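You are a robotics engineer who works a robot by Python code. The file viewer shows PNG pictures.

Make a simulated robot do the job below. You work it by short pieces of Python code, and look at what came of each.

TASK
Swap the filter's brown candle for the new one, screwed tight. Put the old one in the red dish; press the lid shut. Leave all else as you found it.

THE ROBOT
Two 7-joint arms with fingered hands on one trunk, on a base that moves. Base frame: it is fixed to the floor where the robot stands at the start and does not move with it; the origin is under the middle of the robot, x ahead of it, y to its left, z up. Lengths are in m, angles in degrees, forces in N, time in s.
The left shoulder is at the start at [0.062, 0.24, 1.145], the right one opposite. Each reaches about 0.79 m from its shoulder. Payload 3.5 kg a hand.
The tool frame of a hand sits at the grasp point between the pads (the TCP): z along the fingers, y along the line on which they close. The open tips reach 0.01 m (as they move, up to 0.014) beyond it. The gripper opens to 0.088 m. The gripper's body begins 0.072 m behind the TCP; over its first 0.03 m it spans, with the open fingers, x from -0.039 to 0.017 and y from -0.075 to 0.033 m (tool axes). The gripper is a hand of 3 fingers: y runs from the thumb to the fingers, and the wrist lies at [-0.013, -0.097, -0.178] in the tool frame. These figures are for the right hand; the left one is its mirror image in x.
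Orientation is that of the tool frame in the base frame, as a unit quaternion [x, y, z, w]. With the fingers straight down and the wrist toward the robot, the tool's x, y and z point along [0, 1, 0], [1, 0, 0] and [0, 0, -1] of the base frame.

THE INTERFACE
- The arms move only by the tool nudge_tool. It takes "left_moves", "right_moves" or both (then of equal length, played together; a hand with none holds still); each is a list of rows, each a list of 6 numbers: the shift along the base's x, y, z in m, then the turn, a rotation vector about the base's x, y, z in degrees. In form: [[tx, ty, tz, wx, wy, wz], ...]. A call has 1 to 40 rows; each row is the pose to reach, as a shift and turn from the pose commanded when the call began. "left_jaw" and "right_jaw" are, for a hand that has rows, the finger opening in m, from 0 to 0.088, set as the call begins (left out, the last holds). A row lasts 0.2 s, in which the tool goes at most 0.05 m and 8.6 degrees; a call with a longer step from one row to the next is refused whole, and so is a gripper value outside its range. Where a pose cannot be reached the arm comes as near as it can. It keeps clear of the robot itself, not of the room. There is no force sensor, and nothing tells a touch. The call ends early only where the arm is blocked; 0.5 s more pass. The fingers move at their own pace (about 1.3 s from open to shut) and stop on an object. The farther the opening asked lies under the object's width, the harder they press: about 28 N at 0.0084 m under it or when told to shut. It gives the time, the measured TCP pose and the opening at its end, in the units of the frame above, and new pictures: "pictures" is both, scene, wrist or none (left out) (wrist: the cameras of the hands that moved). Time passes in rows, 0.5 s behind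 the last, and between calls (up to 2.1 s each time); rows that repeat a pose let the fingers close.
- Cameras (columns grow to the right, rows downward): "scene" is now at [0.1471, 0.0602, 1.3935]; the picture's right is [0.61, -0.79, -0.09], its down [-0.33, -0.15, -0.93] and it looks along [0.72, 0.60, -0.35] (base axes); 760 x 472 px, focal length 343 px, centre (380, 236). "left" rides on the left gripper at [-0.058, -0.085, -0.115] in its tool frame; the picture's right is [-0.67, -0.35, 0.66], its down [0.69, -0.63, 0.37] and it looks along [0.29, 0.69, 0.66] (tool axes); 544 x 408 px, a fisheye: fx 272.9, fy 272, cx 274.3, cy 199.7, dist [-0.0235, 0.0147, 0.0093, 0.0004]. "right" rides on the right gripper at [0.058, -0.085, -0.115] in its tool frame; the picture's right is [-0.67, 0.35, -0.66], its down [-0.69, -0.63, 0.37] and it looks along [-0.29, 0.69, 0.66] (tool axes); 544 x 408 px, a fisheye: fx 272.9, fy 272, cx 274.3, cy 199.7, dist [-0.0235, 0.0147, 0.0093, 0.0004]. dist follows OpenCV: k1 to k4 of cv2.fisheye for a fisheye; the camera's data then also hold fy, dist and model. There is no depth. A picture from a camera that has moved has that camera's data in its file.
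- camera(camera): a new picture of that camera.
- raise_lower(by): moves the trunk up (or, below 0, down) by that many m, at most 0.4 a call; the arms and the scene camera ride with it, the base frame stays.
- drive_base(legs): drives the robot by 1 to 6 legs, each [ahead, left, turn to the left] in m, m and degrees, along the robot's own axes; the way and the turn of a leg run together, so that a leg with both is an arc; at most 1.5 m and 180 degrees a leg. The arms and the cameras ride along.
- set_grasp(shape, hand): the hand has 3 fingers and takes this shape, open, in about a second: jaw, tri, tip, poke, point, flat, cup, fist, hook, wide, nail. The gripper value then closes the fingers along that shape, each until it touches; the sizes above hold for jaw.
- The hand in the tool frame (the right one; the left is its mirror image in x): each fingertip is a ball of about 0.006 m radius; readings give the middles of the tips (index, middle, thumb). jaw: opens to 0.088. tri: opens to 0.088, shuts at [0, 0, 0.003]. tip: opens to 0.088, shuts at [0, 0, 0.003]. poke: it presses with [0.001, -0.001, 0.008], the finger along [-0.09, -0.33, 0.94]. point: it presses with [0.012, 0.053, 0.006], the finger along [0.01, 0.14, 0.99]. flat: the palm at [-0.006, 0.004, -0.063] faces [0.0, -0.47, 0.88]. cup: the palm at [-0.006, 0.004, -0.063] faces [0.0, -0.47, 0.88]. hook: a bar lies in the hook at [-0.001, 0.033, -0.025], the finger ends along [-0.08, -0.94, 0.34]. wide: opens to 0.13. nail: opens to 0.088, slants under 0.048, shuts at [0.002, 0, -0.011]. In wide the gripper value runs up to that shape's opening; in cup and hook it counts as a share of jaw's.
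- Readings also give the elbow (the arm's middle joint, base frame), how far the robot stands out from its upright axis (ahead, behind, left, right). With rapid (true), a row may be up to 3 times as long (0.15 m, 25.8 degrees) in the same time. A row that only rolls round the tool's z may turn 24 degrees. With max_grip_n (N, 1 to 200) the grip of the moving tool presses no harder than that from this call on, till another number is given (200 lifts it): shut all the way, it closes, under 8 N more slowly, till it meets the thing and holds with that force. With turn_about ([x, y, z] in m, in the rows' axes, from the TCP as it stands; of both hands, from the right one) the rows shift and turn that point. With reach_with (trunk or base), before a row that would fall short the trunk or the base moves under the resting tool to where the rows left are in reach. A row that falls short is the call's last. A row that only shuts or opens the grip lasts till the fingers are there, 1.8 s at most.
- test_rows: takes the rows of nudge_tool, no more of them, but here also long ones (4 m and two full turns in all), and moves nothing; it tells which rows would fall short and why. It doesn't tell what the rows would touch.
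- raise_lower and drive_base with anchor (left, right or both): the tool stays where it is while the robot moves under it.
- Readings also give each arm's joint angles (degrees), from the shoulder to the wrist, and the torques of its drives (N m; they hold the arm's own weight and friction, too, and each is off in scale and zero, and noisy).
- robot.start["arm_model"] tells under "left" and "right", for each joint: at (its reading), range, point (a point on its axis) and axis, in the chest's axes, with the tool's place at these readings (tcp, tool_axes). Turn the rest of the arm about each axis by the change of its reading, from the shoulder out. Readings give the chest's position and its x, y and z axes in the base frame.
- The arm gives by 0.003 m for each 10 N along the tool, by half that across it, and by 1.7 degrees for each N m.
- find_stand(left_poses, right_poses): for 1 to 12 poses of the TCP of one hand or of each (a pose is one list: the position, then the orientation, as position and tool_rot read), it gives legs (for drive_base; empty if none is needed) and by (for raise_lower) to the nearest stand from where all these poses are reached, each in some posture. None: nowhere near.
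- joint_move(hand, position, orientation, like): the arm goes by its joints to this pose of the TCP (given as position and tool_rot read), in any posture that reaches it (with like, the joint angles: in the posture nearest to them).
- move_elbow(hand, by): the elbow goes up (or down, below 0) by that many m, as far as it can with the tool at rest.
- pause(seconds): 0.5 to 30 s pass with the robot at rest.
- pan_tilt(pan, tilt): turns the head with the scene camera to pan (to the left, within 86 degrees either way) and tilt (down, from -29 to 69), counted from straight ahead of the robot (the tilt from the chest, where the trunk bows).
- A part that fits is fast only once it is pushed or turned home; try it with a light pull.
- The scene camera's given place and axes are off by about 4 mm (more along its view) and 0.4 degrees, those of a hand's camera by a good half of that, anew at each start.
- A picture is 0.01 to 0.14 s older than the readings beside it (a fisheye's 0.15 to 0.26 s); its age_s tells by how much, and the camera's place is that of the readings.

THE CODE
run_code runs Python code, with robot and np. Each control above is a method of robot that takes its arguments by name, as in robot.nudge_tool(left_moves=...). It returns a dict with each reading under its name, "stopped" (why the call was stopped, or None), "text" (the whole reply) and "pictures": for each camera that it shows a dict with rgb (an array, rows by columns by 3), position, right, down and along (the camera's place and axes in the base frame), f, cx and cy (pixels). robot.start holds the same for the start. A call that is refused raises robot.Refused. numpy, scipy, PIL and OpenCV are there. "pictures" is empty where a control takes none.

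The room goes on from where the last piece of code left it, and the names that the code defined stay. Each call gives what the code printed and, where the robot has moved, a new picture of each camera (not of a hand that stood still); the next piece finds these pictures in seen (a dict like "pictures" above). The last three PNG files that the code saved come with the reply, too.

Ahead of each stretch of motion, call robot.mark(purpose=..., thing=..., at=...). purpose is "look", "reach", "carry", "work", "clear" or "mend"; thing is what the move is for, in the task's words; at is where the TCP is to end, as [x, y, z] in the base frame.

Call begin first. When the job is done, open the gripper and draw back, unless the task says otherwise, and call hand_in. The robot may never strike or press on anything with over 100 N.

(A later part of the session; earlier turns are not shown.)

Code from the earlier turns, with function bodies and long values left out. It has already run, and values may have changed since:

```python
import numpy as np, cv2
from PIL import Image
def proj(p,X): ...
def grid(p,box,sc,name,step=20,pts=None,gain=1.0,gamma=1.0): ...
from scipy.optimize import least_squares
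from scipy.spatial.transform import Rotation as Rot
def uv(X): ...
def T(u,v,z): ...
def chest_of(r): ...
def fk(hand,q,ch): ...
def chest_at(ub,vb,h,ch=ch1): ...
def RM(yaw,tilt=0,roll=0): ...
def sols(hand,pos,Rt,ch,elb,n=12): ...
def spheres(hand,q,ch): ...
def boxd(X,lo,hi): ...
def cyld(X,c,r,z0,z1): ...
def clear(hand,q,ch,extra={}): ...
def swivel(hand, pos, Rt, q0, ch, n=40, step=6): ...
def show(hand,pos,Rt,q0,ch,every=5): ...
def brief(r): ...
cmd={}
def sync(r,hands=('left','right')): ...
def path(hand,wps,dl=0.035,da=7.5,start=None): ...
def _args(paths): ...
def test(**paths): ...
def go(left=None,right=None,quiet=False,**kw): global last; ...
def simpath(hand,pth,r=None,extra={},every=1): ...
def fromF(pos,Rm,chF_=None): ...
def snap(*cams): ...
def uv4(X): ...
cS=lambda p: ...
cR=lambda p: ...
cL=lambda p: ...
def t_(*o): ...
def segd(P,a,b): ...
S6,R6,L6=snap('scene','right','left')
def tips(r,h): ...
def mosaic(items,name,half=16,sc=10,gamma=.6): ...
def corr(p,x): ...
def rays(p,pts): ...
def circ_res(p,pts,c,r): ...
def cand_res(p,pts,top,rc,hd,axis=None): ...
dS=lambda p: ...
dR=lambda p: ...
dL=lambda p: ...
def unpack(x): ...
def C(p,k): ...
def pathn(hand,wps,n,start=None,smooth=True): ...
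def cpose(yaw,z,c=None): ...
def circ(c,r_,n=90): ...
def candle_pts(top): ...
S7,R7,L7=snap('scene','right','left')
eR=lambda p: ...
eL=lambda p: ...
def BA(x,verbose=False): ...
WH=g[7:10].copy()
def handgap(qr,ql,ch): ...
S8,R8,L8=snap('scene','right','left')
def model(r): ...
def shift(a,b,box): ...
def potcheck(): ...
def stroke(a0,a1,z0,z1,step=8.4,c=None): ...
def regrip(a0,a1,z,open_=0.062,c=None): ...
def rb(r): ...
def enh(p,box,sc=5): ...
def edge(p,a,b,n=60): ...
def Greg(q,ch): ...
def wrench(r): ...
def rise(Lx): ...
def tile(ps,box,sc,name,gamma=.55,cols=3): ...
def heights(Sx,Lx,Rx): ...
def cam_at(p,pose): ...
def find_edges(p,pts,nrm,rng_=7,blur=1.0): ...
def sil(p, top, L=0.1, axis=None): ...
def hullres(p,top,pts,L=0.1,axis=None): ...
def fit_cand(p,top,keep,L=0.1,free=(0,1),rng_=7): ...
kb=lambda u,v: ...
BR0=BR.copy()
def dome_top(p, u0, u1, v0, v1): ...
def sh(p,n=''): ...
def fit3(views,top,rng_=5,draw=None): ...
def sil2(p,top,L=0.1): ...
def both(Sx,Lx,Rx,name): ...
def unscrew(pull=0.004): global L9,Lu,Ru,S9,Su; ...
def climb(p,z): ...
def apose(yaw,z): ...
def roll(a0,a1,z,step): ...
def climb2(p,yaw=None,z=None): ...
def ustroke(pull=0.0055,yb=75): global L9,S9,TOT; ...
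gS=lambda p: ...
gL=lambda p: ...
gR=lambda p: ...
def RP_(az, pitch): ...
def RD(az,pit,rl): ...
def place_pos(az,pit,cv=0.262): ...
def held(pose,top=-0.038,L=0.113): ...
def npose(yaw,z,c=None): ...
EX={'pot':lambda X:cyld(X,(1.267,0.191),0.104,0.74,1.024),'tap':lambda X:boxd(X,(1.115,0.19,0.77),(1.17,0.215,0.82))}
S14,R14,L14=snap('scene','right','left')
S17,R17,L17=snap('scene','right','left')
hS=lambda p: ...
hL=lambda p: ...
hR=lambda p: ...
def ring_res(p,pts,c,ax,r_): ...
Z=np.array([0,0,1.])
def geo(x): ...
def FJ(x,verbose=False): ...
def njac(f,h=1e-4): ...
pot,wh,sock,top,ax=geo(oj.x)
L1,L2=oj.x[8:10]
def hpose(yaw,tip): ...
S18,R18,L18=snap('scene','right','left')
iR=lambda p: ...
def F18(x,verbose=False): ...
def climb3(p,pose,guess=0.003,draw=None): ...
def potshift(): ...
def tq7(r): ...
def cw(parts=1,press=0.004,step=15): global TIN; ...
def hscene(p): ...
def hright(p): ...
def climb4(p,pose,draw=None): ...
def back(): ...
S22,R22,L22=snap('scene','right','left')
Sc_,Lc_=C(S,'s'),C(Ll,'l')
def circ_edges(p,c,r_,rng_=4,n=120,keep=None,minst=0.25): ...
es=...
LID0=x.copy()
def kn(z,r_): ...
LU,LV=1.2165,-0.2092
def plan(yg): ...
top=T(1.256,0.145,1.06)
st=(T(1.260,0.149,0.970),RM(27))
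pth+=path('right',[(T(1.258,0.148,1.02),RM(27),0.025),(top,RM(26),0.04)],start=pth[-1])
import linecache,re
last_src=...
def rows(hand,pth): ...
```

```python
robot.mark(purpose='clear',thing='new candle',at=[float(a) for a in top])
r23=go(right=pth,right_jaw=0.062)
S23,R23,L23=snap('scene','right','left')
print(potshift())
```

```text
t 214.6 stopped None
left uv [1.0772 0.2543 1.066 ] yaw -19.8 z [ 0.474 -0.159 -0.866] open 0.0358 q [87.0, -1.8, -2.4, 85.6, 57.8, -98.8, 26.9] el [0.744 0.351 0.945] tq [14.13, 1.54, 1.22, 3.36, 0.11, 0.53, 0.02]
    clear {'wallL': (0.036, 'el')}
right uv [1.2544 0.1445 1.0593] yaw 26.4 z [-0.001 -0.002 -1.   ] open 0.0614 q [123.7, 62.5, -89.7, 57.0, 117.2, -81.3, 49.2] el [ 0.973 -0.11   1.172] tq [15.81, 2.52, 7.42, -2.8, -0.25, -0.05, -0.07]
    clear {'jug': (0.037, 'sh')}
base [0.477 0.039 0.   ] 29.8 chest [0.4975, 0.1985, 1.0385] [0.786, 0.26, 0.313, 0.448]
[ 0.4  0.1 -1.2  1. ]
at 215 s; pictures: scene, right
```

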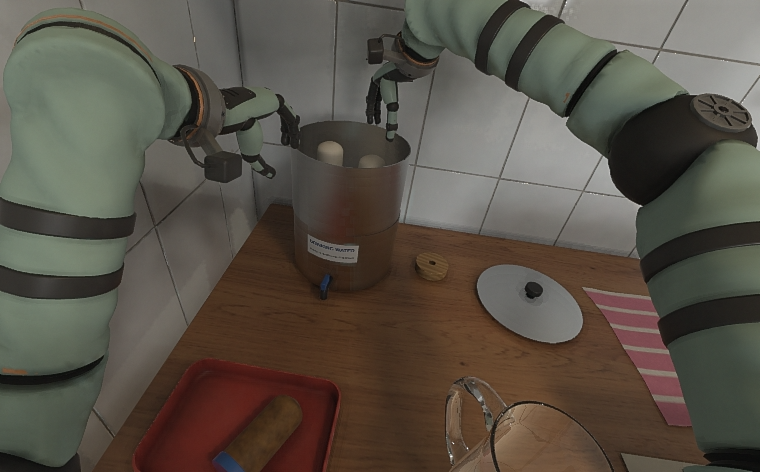

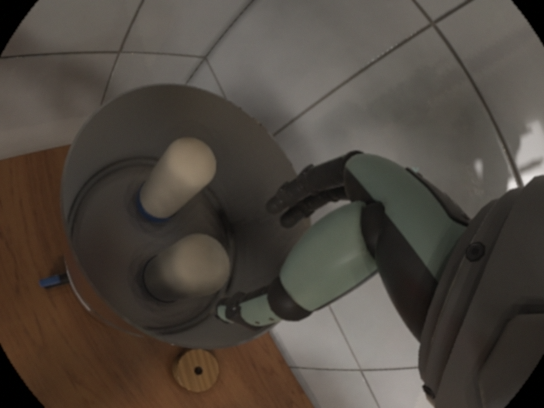

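```python
Sc3,Rc3,Lc3=C(S23,'s'),C(R23,'r'),C(L23,'l')
rim=np.r_[T(1.268,0.19,1.023),0.103]
grid(Rc3,(30,70,330,370),3.2,'a.png',step=20,gamma=.65,pts=proj(Rc3,circ(rim[:3],rim[3],120)))
grid(Sc3,(275,105,425,305),5,'b.png',step=20,gamma=.7,pts=proj(Sc3,circ(rim[:3],rim[3],120)))
grid(Lc3,(240,120,480,350),4,'c.png',step=20,gamma=.7,pts=proj(Lc3,circ(rim[:3],rim[3],120)))
print(L1,uv4(WH),uv4(BR0),uv4(wh))
```

```text
0.09744361431207021 [1.2737 0.2339 1.0091] [1.2643 0.1472 1.008 ] [1.2746 0.2364 1.0086]
at 215 s; pictures: a.png, b.png, c.png
```

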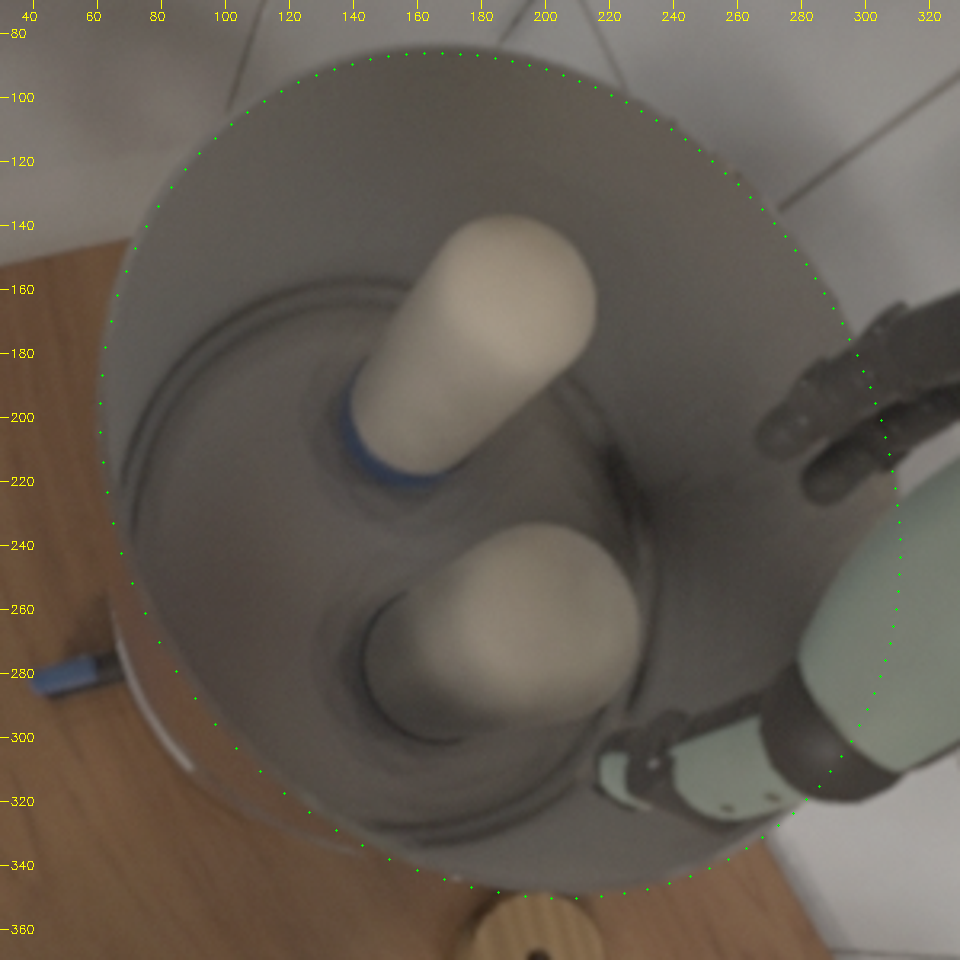

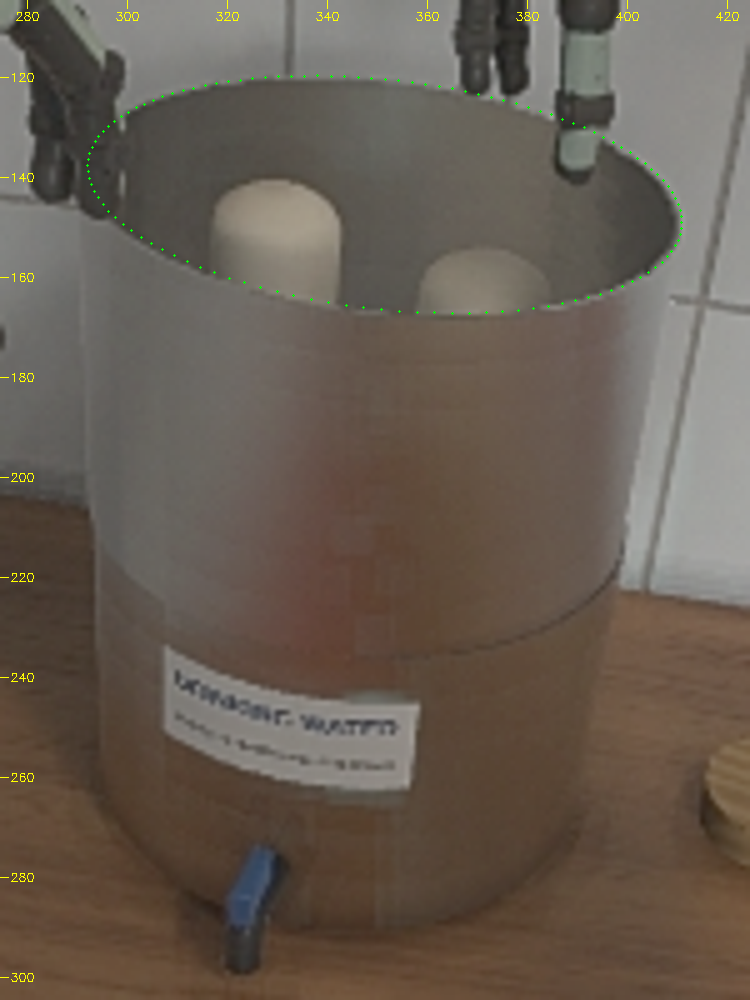

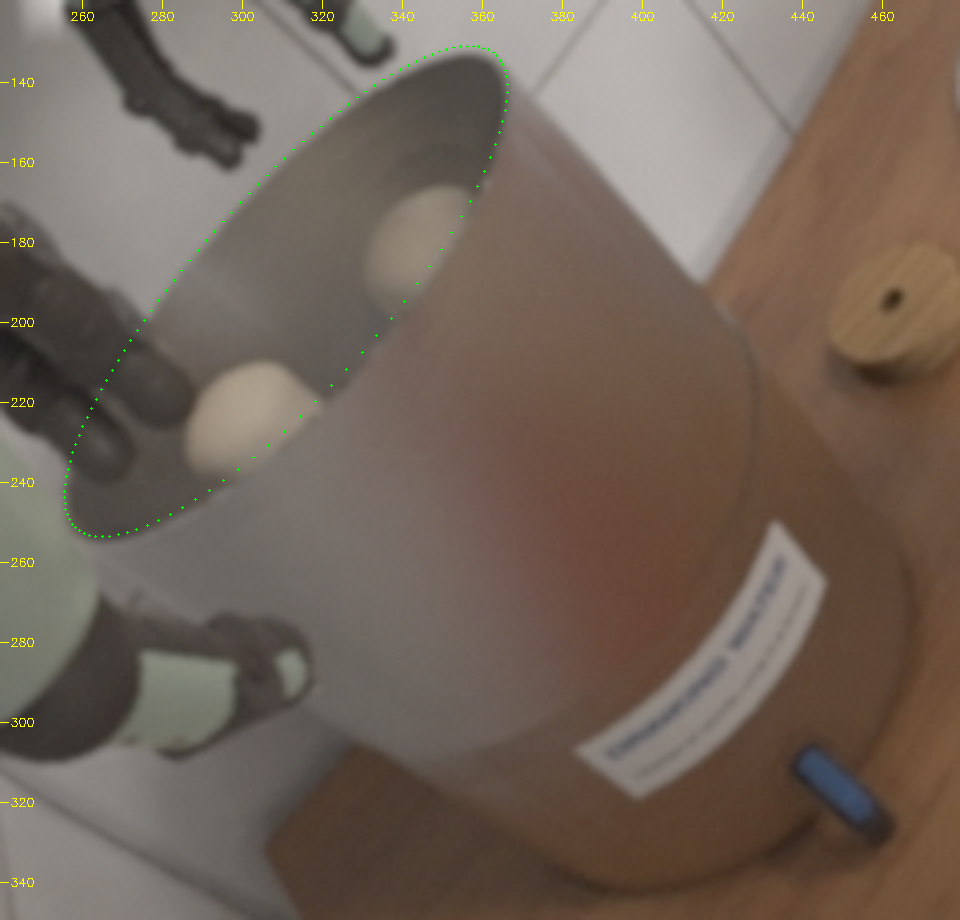

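```python
def crop(p,box,sc,gamma=.6):
    rgb=(np.clip(p['rgb']/255.,0,1)**gamma*255).astype(np.uint8);im=Image.fromarray(rgb).crop(box);return im.resize((int(im.width*sc),int(im.height*sc)),Image.BICUBIC)
ims=[crop(p,(60,90,300,370),2.2) for p in (R6,R7,R17,R23)]
W=Image.new('RGB',(528*2,616*2))
for i,im in enumerate(ims): W.paste(im,((i%2)*528,(i//2)*616))
W.save('a.png')
ims=[crop(p,(100,130,340,370),2.2) for p in (R8,R14,R18,R22)]
W=Image.new('RGB',(528*2,528*2))
for i,im in enumerate(ims): W.paste(im,((i%2)*528,(i//2)*528))
W.save('b.png')
```

```text
at 215 s; pictures: a.png, b.png
```

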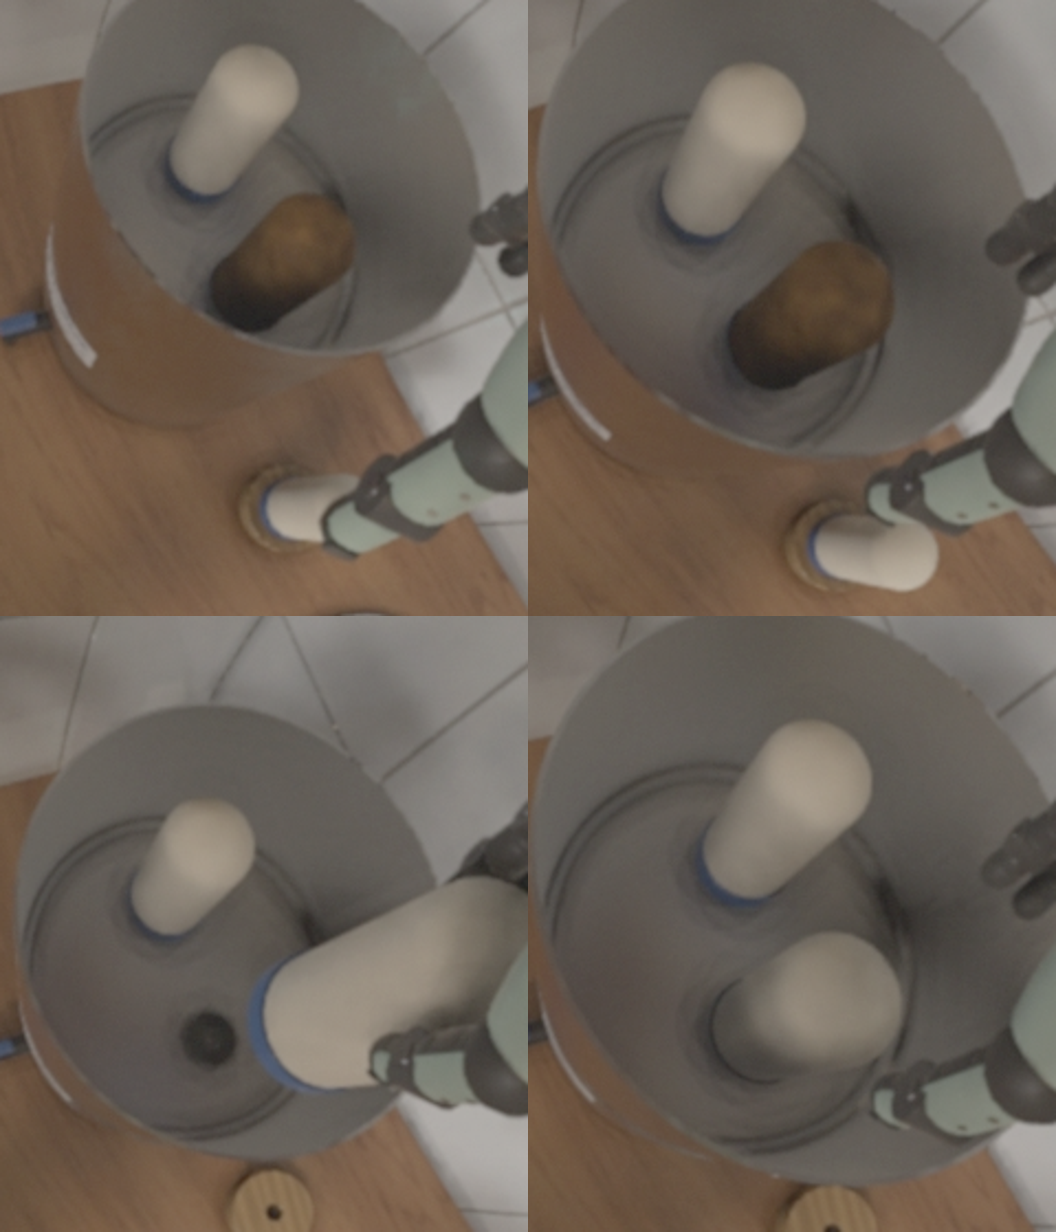

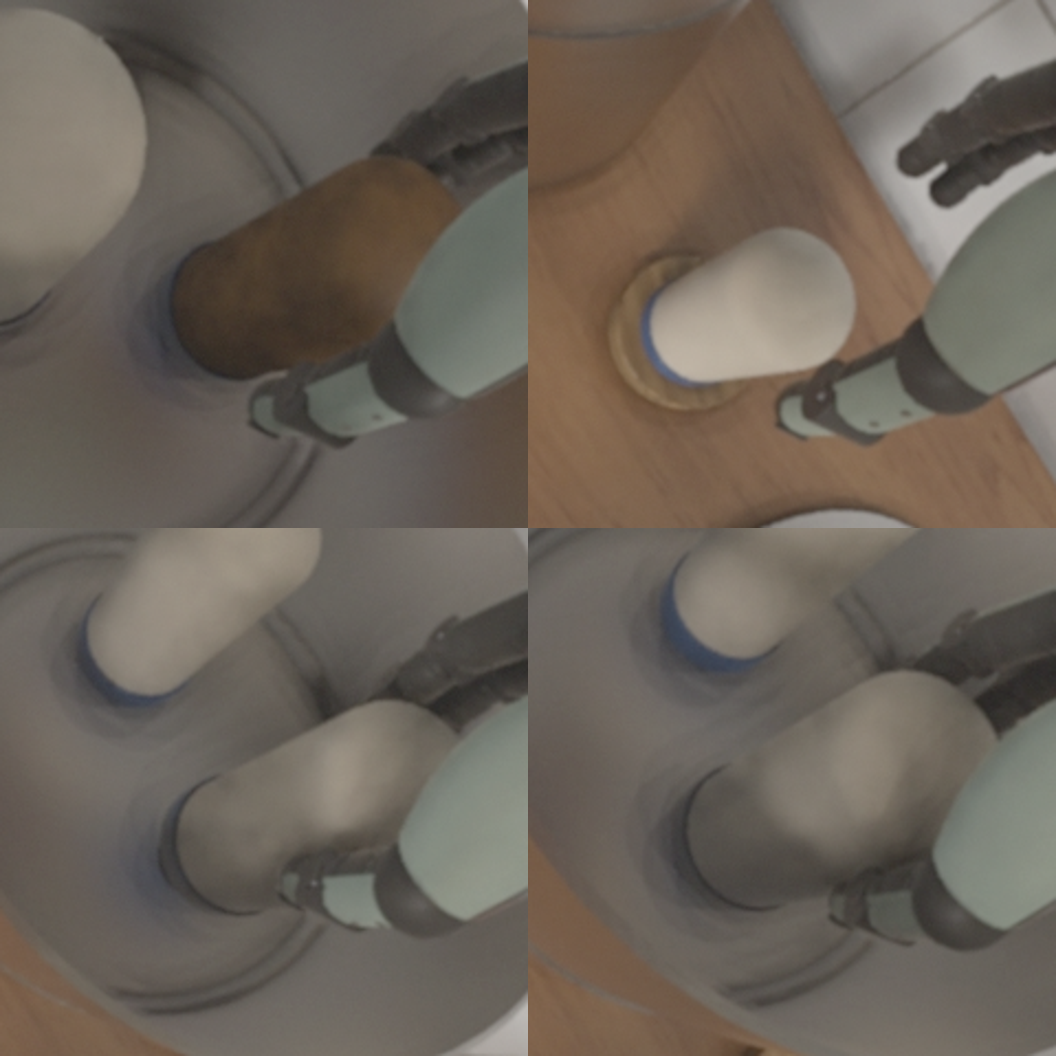

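```python
# rim, outer edge, from the right camera + scene
kr=lambda u,v:(v<170 and u>68) or (v>338 and 205<u<262) or (u<66 and 150<v<240)
ks=lambda u,v:(302<u<362 and v<135) or (u>398 and v<150) or (u>312 and v>158)
y=rim.copy()
for it in range(2):
    er=circ_edges(Rc3,y[:3],y[3],rng_=3.5,n=200,keep=kr,minst=0.08);es_=circ_edges(Sc3,y[:3],y[3],rng_=2.5,n=200,keep=ks,minst=0.08)
    g=lambda y:np.r_[circ_res(Rc3,er,y[:3],y[3]),circ_res(Sc3,es_,y[:3],y[3])]
    o=least_squares(g,y,x_scale=.001,loss='soft_l1',f_scale=.5,jac=njac(g,3e-4));y=o.x
print('rim',uv4(y[:3]),y[3],np.median(np.abs(o.fun)),len(er),len(es_));RIM3=y.copy()
for zz,rr in ((1.023,0.103),(1.022,0.103),(1.024,0.102)):
    g=lambda y:circ_res(Rc3,er,np.r_[y,zz],rr);o=least_squares(g,rim[:2],x_scale=.001,loss='soft_l1',f_scale=.5,jac=njac(g,3e-4));print('R only',zz,rr,uv4(np.r_[o.x,zz]),np.median(np.abs(o.fun)))
    g=lambda y:circ_res(Sc3,es_,np.r_[y,zz],rr);o=least_squares(g,rim[:2],x_scale=.001,loss='soft_l1',f_scale=.5,jac=njac(g,3e-4));print('S only',zz,rr,uv4(np.r_[o.x,zz]),np.median(np.abs(o.fun)))
grid(Rc3,(30,70,330,370),3.2,'a.png',step=20,gamma=.65,pts=er)
grid(Sc3,(275,105,425,185),7,'b.png',step=20,gamma=.7,pts=es_)
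# candles
def fitc(t0,kR,kS):
    t=t0.copy()
    for it in range(3):
        w,n=sil2(Rc3,t,L1);m=np.array([kR(*a) for a in w]);e1,s1=find_edges(Rc3,w[m],n[m],6 if it==0 else 2.5)
        w,n=sil2(Sc3,t,L1);m=np.array([kS(*a) for a in w]);e2,s2=find_edges(Sc3,w[m],n[m],4 if it==0 else 2)
        g=lambda t:np.r_[hullres(Rc3,t,e1,L1),hullres(Sc3,t,e2,L1)]
        o=least_squares(g,t,x_scale=.001,loss='soft_l1',f_scale=.5,jac=njac(g,3e-4));t=o.x
    return t,np.median(np.abs(o.fun)),len(e1),len(e2)
tw=fitc(T(1.281,0.231,1.009),lambda u,v:v<190,lambda u,v:v<156);tn=fitc(T(1.258,0.147,1.008),lambda u,v:u>160 and v<290,lambda u,v:v<163)
print('white',uv4(tw[0]),tw[1:]);print('new',uv4(tn[0]),tn[1:])
d0=uv4(WH-BR0);d1=uv4(tw[0]-tn[0]);print('pot turn',np.degrees(np.arctan2(d1[1],d1[0])-np.arctan2(d0[1],d0[0])),'mid',uv4((tw[0]+tn[0])/2),uv4((WH+BR0)/2))
```

```text
rim [1.2699 0.1919 1.0219] 0.10473235436931068 0.5875433190083983 109 116
R only 1.023 0.103 [1.2686 0.1924 1.023 ] 1.0975867464581337
S only 1.023 0.103 [1.266  0.1916 1.023 ] 0.20534607845177733
R only 1.022 0.103 [1.2692 0.1933 1.022 ] 1.2020993360770054
S only 1.022 0.103 [1.2683 0.1916 1.022 ] 0.1153056045161432
R only 1.024 0.102 [1.2678 0.1925 1.024 ] 1.1900196437000496
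S only 1.024 0.102 [1.2633 0.1909 1.024 ] 0.12400828773076035
white [1.2884 0.234  1.006 ] (np.float64(0.3454007511215637), 59, 20)
new [1.2561 0.1515 1.0062] (np.float64(0.5377613377842269), 51, 14)
pot turn -15.200340478557674 mid [1.2723 0.1927 1.0061] [1.269  0.1906 1.0085]
at 215 s; pictures: a.png, b.png
```

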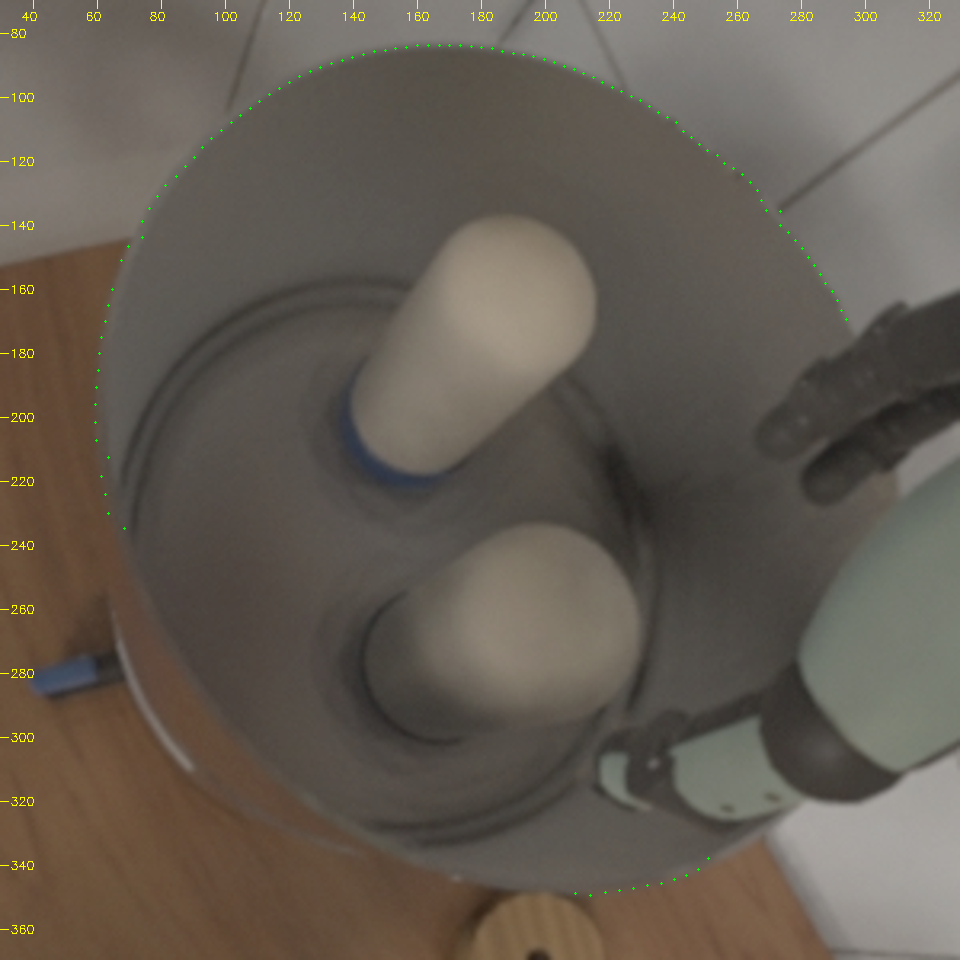

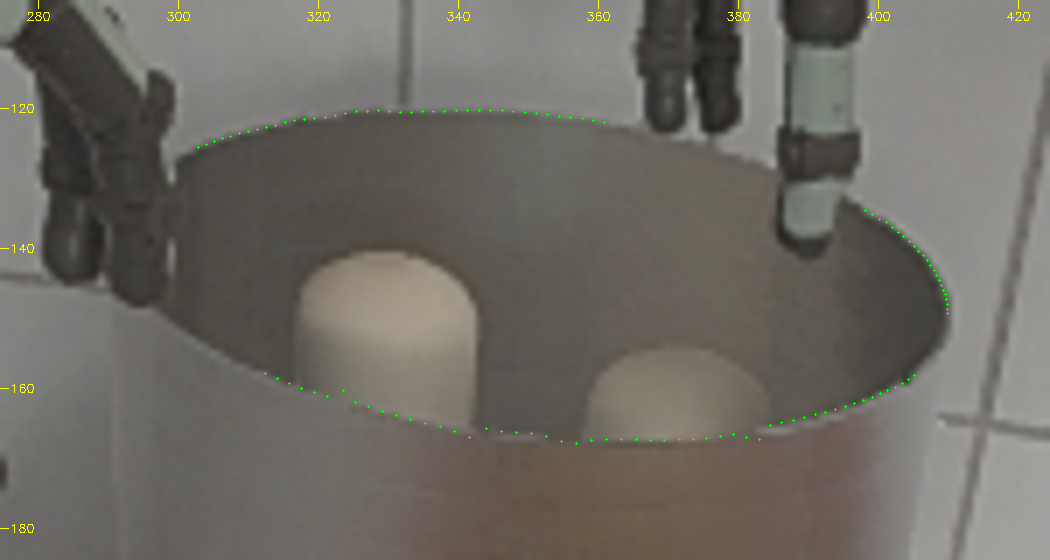

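```python
yg=-12
robot.mark(purpose='reach',thing='lid',at=[float(a) for a in T(LU,LV,0.787)])
pth=path('right',[(T(1.252,0.105,1.068),RM(23),0.045),(T(1.24,0.02,1.055),RM(13),0.045),(T(1.228,-0.08,1.0),RM(2),0.04),(T(1.219,-0.17,0.925),RM(-9),0.04),(T(LU,LV+0.004,0.875),RM(yg),0.035),(T(LU,LV,0.85),RM(yg),0.03)])
simpath('right',pth,extra=EX,every=2);t=test(right=pth)
if 'every row is in reach' in t['text']:
    r24=go(right=pth)
    S24,R24,L24=snap('scene','right','left')
```

```text
0 [125.  68. -91.  62. 117. -83.  53.] 0.0 el [ 0.972 -0.142  1.174] {'jug': (0.038, 'sh'), 'pot': (0.034, 'ft')}
2 [126.  82. -94.  78. 113. -84.  64.] 0.0 el [ 0.952 -0.215  1.172] {'jug': (0.038, 'sh'), 'pot': (0.055, 'ft')}
4 [124.  93. -97.  88. 107. -82.  70.] 0.0 el [ 0.93  -0.265  1.157] {'jug': (0.037, 'sh'), 'card': (0.067, 'up')}
6 [ 120.  102. -100.   94.  101.  -78.   75.] 0.0 el [ 0.906 -0.302  1.142] {'jug': (0.036, 'sh'), 'card': (0.056, 'up')}
8 [ 115.  108. -104.   97.   94.  -71.   78.] 0.0 el [ 0.884 -0.327  1.131] {'jug': (0.035, 'sh'), 'card': (0.051, 'el')}
10 [ 110.  110. -108.   98.   87.  -61.   80.] 0.0 el [ 0.877 -0.335  1.124] {'jug': (0.033, 'sh'), 'card': (0.046, 'el')}
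11 [ 108.  109. -110.   97.   84.  -56.   81.] 0.0 el [ 0.881 -0.332  1.122] {'jug': (0.032, 'sh'), 'card': (0.043, 'el')}
TEST {'right': 12} every row is in reach
t 217.5 stopped None
left uv [1.0774 0.2545 1.0658] yaw -19.8 z [ 0.472 -0.158 -0.867] open 0.0358 q [86.7, -1.8, -2.4, 85.4, 57.8, -98.5, 26.6] el [0.741 0.354 0.942] tq [14.51, 1.67, 1.22, 3.71, 0.08, 0.41, 0.05]
    clear {'wallL': (0.036, 'el')}
right uv [ 1.2141 -0.2089  0.8493] yaw -11.8 z [-0.002 -0.001 -1.   ] open 0.0614 q [102.6, 109.6, -105.1, 97.9, 83.9, -56.3, 80.8] el [ 0.873 -0.331  1.125] tq [7.77, 4.45, 8.47, -2.08, -0.44, -0.24, 0.01]
    clear {'jug': (0.032, 'sh'), 'card': (0.043, 'el')}
base [0.477 0.039 0.   ] 29.8 chest [0.4969, 0.1984, 1.0393] [0.662, 0.261, 0.312, 0.637]
at 217 s; pictures: scene, right
```

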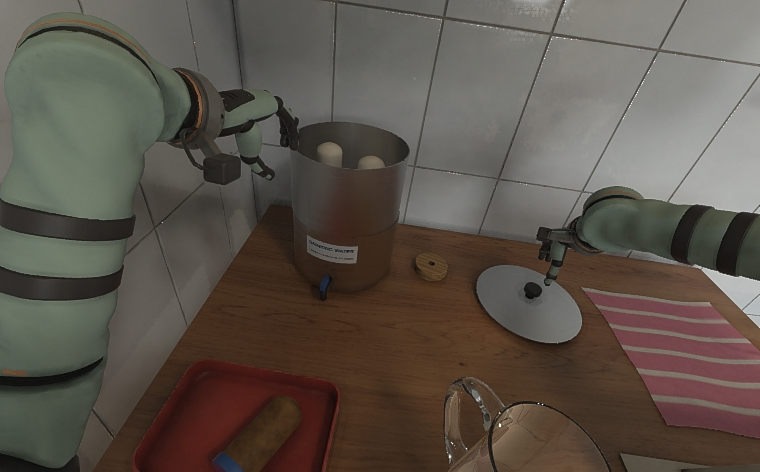

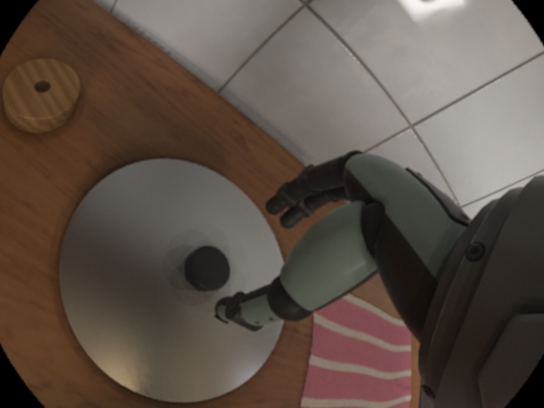

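```python
Rc4,Sc4=C(R24,'r'),C(S24,'s')
y=LID0.copy()
kr=lambda u,v:not(u>262 and 190<v<345)
for it in range(2):
    er=circ_edges(Rc4,y[:3],y[3],rng_=6 if it==0 else 3,n=200,keep=kr,minst=0.12)
    g=lambda y:np.r_[circ_res(Rc4,er,y[:3],y[3]),circ_res(Sc_,es,y[:3],y[3])]
    o=least_squares(g,y,x_scale=.001,loss='soft_l1',f_scale=.5,jac=njac(g,3e-4));y=o.x
print('lid R+S',uv4(y[:3]),y[3],np.median(np.abs(o.fun)),len(er));LID1=y.copy()
for zz in (0.758,0.760,0.762):
    g=lambda y:circ_res(Rc4,er,np.r_[y[:2],zz],y[2]);o=least_squares(g,np.r_[LID1[:2],.108],x_scale=.001,loss='soft_l1',f_scale=.5,jac=njac(g,3e-4));print('R only',zz,uv4(np.r_[o.x[:2],zz]),o.x[2].round(4),np.median(np.abs(o.fun)))
cx_=LID1[:3].copy()
P=np.vstack([kn(0.7945,0.016),kn(0.7845,0.016),kn(0.770,0.008)])
grid(Rc4,(160,225,260,325),9,'a.png',step=10,gamma=.55,pts=proj(Rc4,P))
grid(Rc4,(40,140,310,408),3.5,'b.png',step=20,gamma=.7,pts=np.vstack([proj(Rc4,circ(LID1[:3],LID1[3],120))]))
print('cam pose from reading vs cmd',uv4(np.array(Rc4['position'])),uv4(np.array(cam_at(R24,cmd['right'])['position'])))
```

```text
lid R+S [ 1.2118 -0.2069  0.7632] 0.10627748167618428 0.189090332449489 154
R only 0.758 [ 1.2135 -0.2085  0.758 ] 0.1088 0.11107994024626619
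R only 0.76 [ 1.2128 -0.2078  0.76  ] 0.1078 0.11108057882879802
R only 0.762 [ 1.2121 -0.2071  0.762 ] 0.1068 0.11107941925185745
cam pose from reading vs cmd [ 1.1425 -0.1354  0.968 ] [ 1.1458 -0.1346  0.9691]
at 217 s; pictures: a.png, b.png
```

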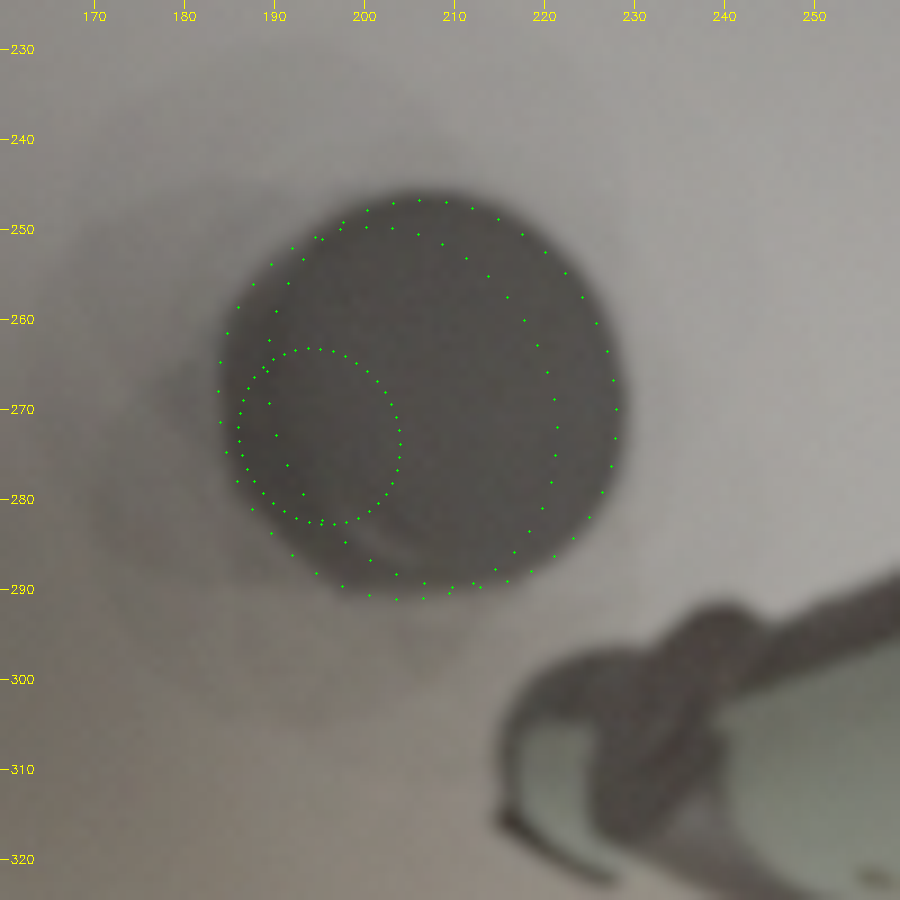

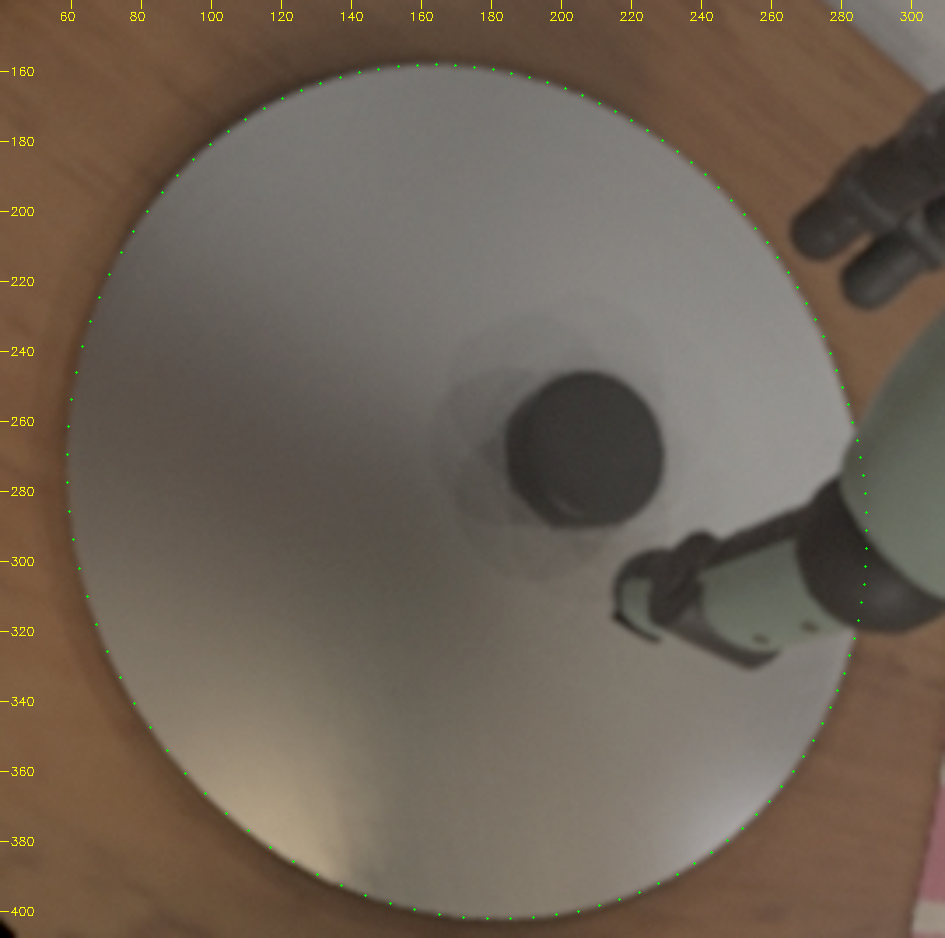

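```python
G=T(1.2152,-0.2064,0.7915)
robot.mark(purpose='reach',thing='lid',at=[float(a) for a in G])
pth=path('right',[(G+Z*0.018,RM(yg),0.022),(G,RM(yg),0.01)])
r=go(right=pth,quiet=True);rb(r);print(clear('right',r['right_joint angles'],chest_of(r)),uv(r['right_elbow']))
if not r['stopped']:
    r25=go(right=[cmd['right']],right_jaw=0.0);wrench(r25)
    S25,R25,L25=snap('scene','right','left')
    grid(S25,(465,235,595,355),7,'a.png',step=10,gamma=.7)
    grid(R25,(160,160,380,360),4.5,'b.png',step=20,gamma=.6)
    grid(L25,(470,70,544,175),9,'c.png',step=10,gamma=.7)
```

```text
t 219.4 None [ 1.2163 -0.2058  0.7914] err [ 0.0011  0.0006 -0.0001] yaw -11.8 open 0.0614 tq [8.1, 4.14, 8.14, -2.97, -0.47, -0.2, 0.0] el [ 0.896 -0.318  1.118]
{'table': (0.038, 'ft'), 'jug': (0.033, 'sh'), 'card': (0.034, 'el')} [ 0.896 -0.318  1.118]
t 221.7 stopped None
left uv [1.0772 0.2545 1.0658] yaw -19.8 z [ 0.472 -0.158 -0.867] open 0.0358 q [86.4, -1.8, -2.5, 85.4, 57.7, -98.2, 26.4] el [0.744 0.354 0.945] tq [14.79, 1.03, 1.26, 3.41, 0.09, 0.46, -0.01]
    clear {'wallL': (0.037, 'el')}
right uv [ 1.215  -0.2052  0.792 ] yaw -11.7 z [ 0.001 -0.002 -1.   ] open 0.0235 q [100.3, 104.1, -113.5, 96.1, 73.7, -46.3, 88.7] el [ 0.896 -0.318  1.118] tq [7.73, 5.16, 7.03, -1.61, -0.32, -0.16, -0.04]
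    clear {'table': (0.039, 'tt'), 'jug': (0.033, 'sh'), 'card': (0.034, 'el')}
base [0.477 0.039 0.   ] 29.8 chest [0.4964, 0.1969, 1.0402] [0.662, 0.261, 0.312, 0.627]
  hand exerts F(u,v,z) [-5.6 -1.6  0.8] M [ 0.26 -0.72  0.12] dt [-1.18  1.33 -0.46  0.78  0.08 -0.06  0.03]
at 222 s; pictures: scene, right, a.png, b.png, c.png
```

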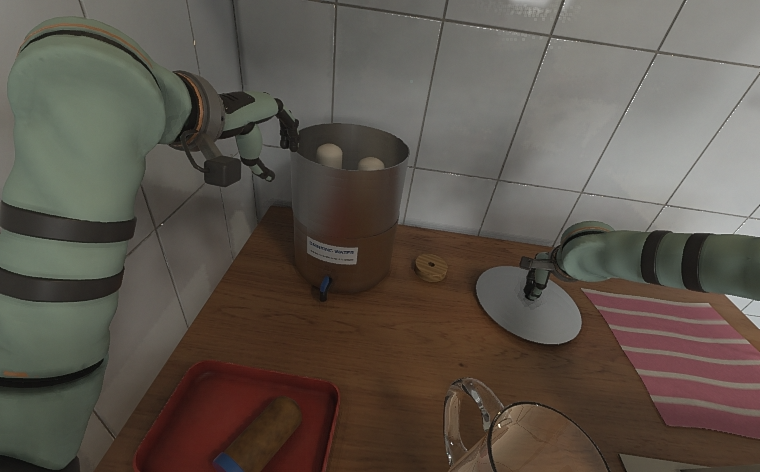

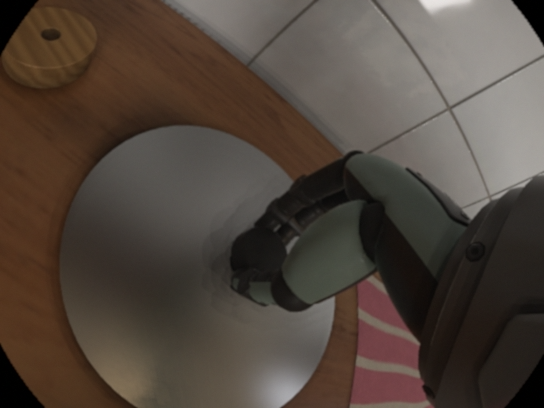

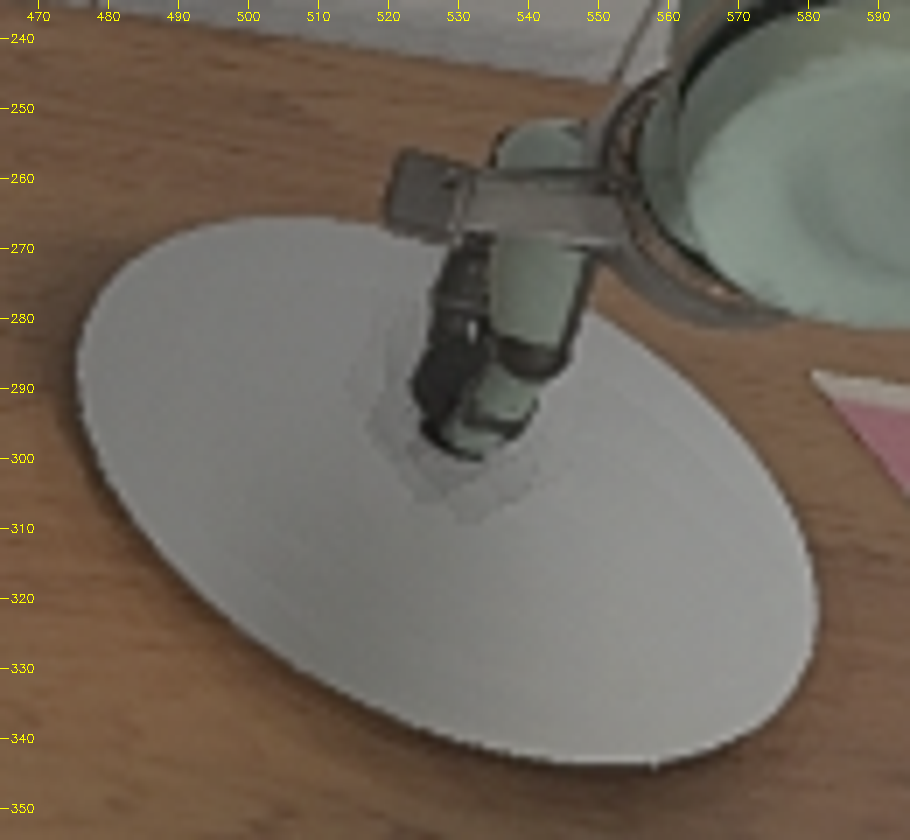

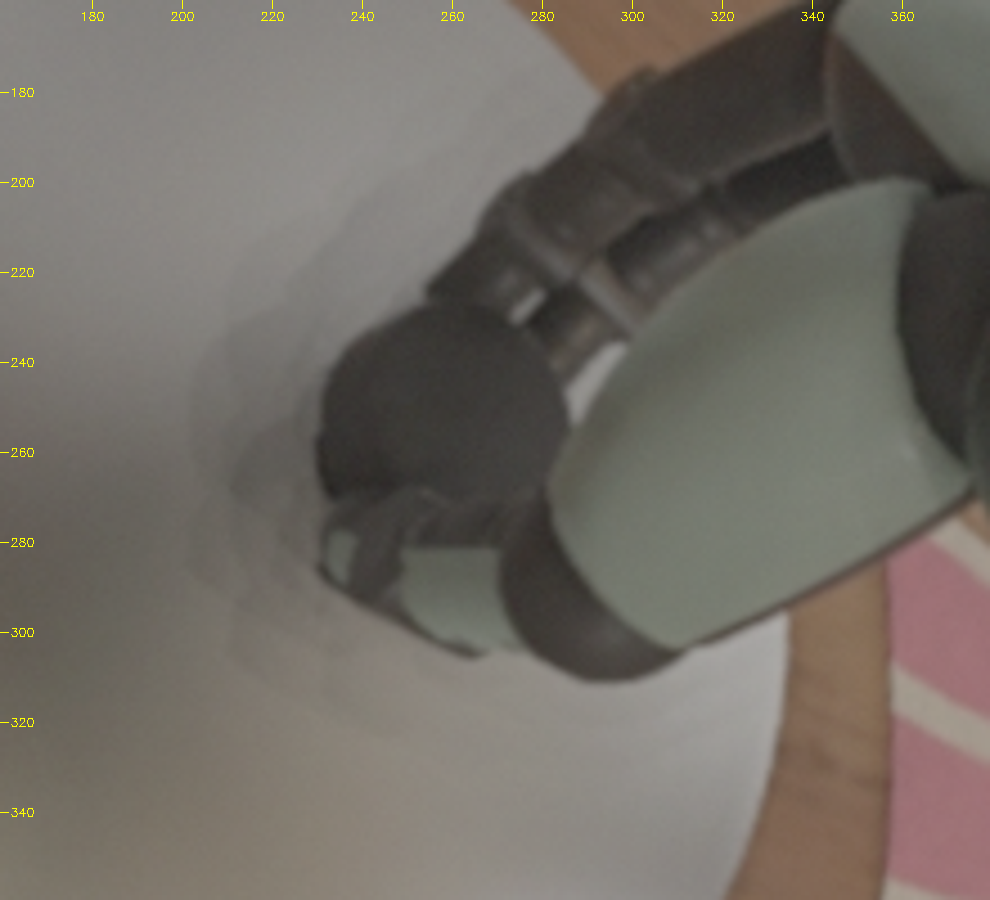

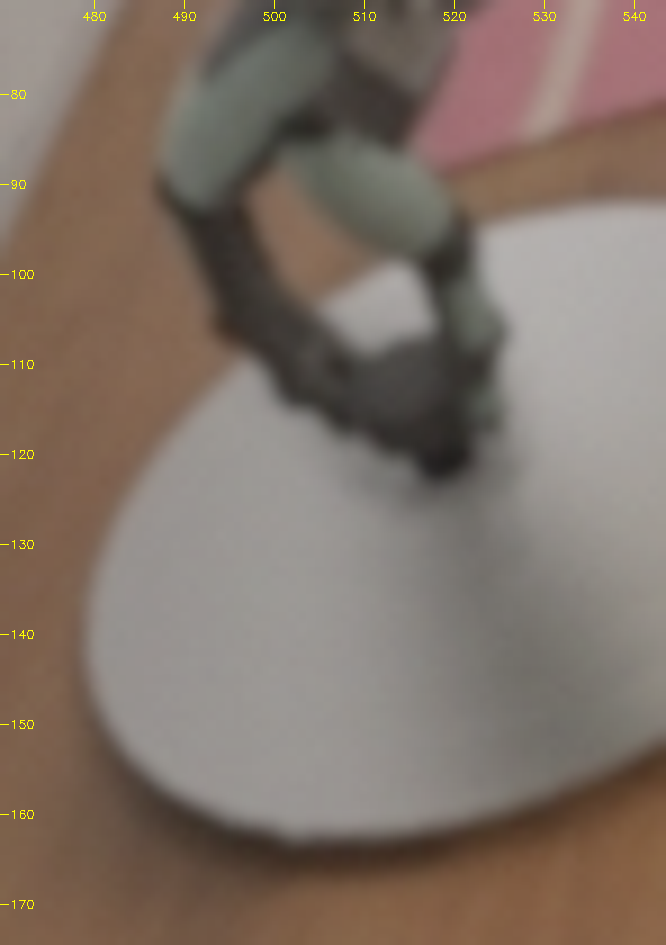

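```python
def lidfit(p,c0,ax0=None,r0=0.1075,keep=None,free_r=False,rng0=8,extra=None):
    c=np.array(c0,float);t=np.zeros(2)
    axf=lambda t:np.r_[t,1]/np.linalg.norm(np.r_[t,1])
    for it in range(3):
        Ra=Rot.align_vectors([axf(t)],[[0,0,1]])[0].as_matrix();obs=[]
        for pp,kp in [(p,keep)]+(extra or []):
            q=proj(pp,circ([0,0,0],r0,200)@Ra.T+c);tg=np.roll(q,-1,0)-np.roll(q,1,0);nr=np.stack([tg[:,1],-tg[:,0]],1);nr/=np.linalg.norm(nr,axis=1)[:,None]
            H,W=pp['rgb'].shape[:2];mm=(q[:,0]>6)&(q[:,0]<W-6)&(q[:,1]>6)&(q[:,1]<H-6)
            if kp: mm&=np.array([bool(kp(*a)) for a in q])
            e,s_=find_edges(pp,q[mm],nr[mm],rng0 if it==0 else 3);obs.append((pp,e[s_>0.1]))
        g=lambda y:np.concatenate([ring_res(pp,e,y[:3],axf(y[3:]*10),r0) for pp,e in obs])
        o=least_squares(g,np.r_[c,t/10],x_scale=.001,loss='soft_l1',f_scale=.5,jac=njac(g,2e-4));c=o.x[:3];t=o.x[3:]*10
    return c,axf(t),float(np.median(np.abs(o.fun))),obs
def inhand(r,c,ax):
    P_=np.array(r['right_position']);R_=Rot.from_quat(r['right_tool_rot']).as_matrix();return R_.T@(c-P_),R_.T@ax
kl=lambda u,v:not(u>280 and 165<v<305) and v<400
c,ax,res,obs=lidfit(C(R25,'r'),T(1.213,-0.2075,0.761),keep=kl);print('on table',uv4(c),uv4(ax),res,[a.round(4) for a in inhand(r25,c,ax)]);IH25=inhand(r25,c,ax)
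RC=T(1.270,0.192,1.022)
robot.mark(purpose='carry',thing='lid',at=[float(a) for a in RC+Z*0.033])
pth=path('right',[(G+Z*0.012,RM(yg),0.007),(G+Z*0.055,RM(yg),0.022)])
r26=go(right=pth,quiet=True);rb(r26);wrench(r26)
S26,R26,L26=snap('scene','right','left')
c,ax,res,obs=lidfit(C(R26,'r'),c+Z*0.055,keep=kl);print('lifted',uv4(c),uv4(ax),res,[a.round(4) for a in inhand(r26,c,ax)]);IH26=inhand(r26,c,ax)
grid(R26,(40,100,380,408),3,'a.png',step=20,gamma=.7,pts=obs[0][1])
grid(S26,(465,215,605,355),7,'b.png',step=10,gamma=.7)
```

```text
on table [ 1.2118 -0.2081  0.7622] [ 0.0036 -0.0045  1.    ] 0.08659241103453917 [array([-0.0034, -0.0025,  0.0298]), array([-0.0051,  0.0058, -1.    ])]
t 223.0 None [ 1.2154 -0.2056  0.8465] err [0.0002 0.0008 0.    ] yaw -11.7 open 0.0199 tq [7.68, 3.6, 9.12, -2.72, -0.74, -0.09, -0.04] el [ 0.879 -0.33   1.123]
  hand exerts F(u,v,z) [-0.4 -1.2  0.8] M [ 0.05 -0.36  0.02] dt [-0.93  0.87  0.9  -0.42 -0.3  -0.04  0.03]
lifted [ 1.2132 -0.2133  0.8165] [ 0.0872 -0.0262  0.9958] 0.07310787583065068 [array([-0.0079, -0.0006,  0.03  ]), array([-0.008 ,  0.0908, -0.9958])]
at 223 s; pictures: scene, right, a.png, b.png
```

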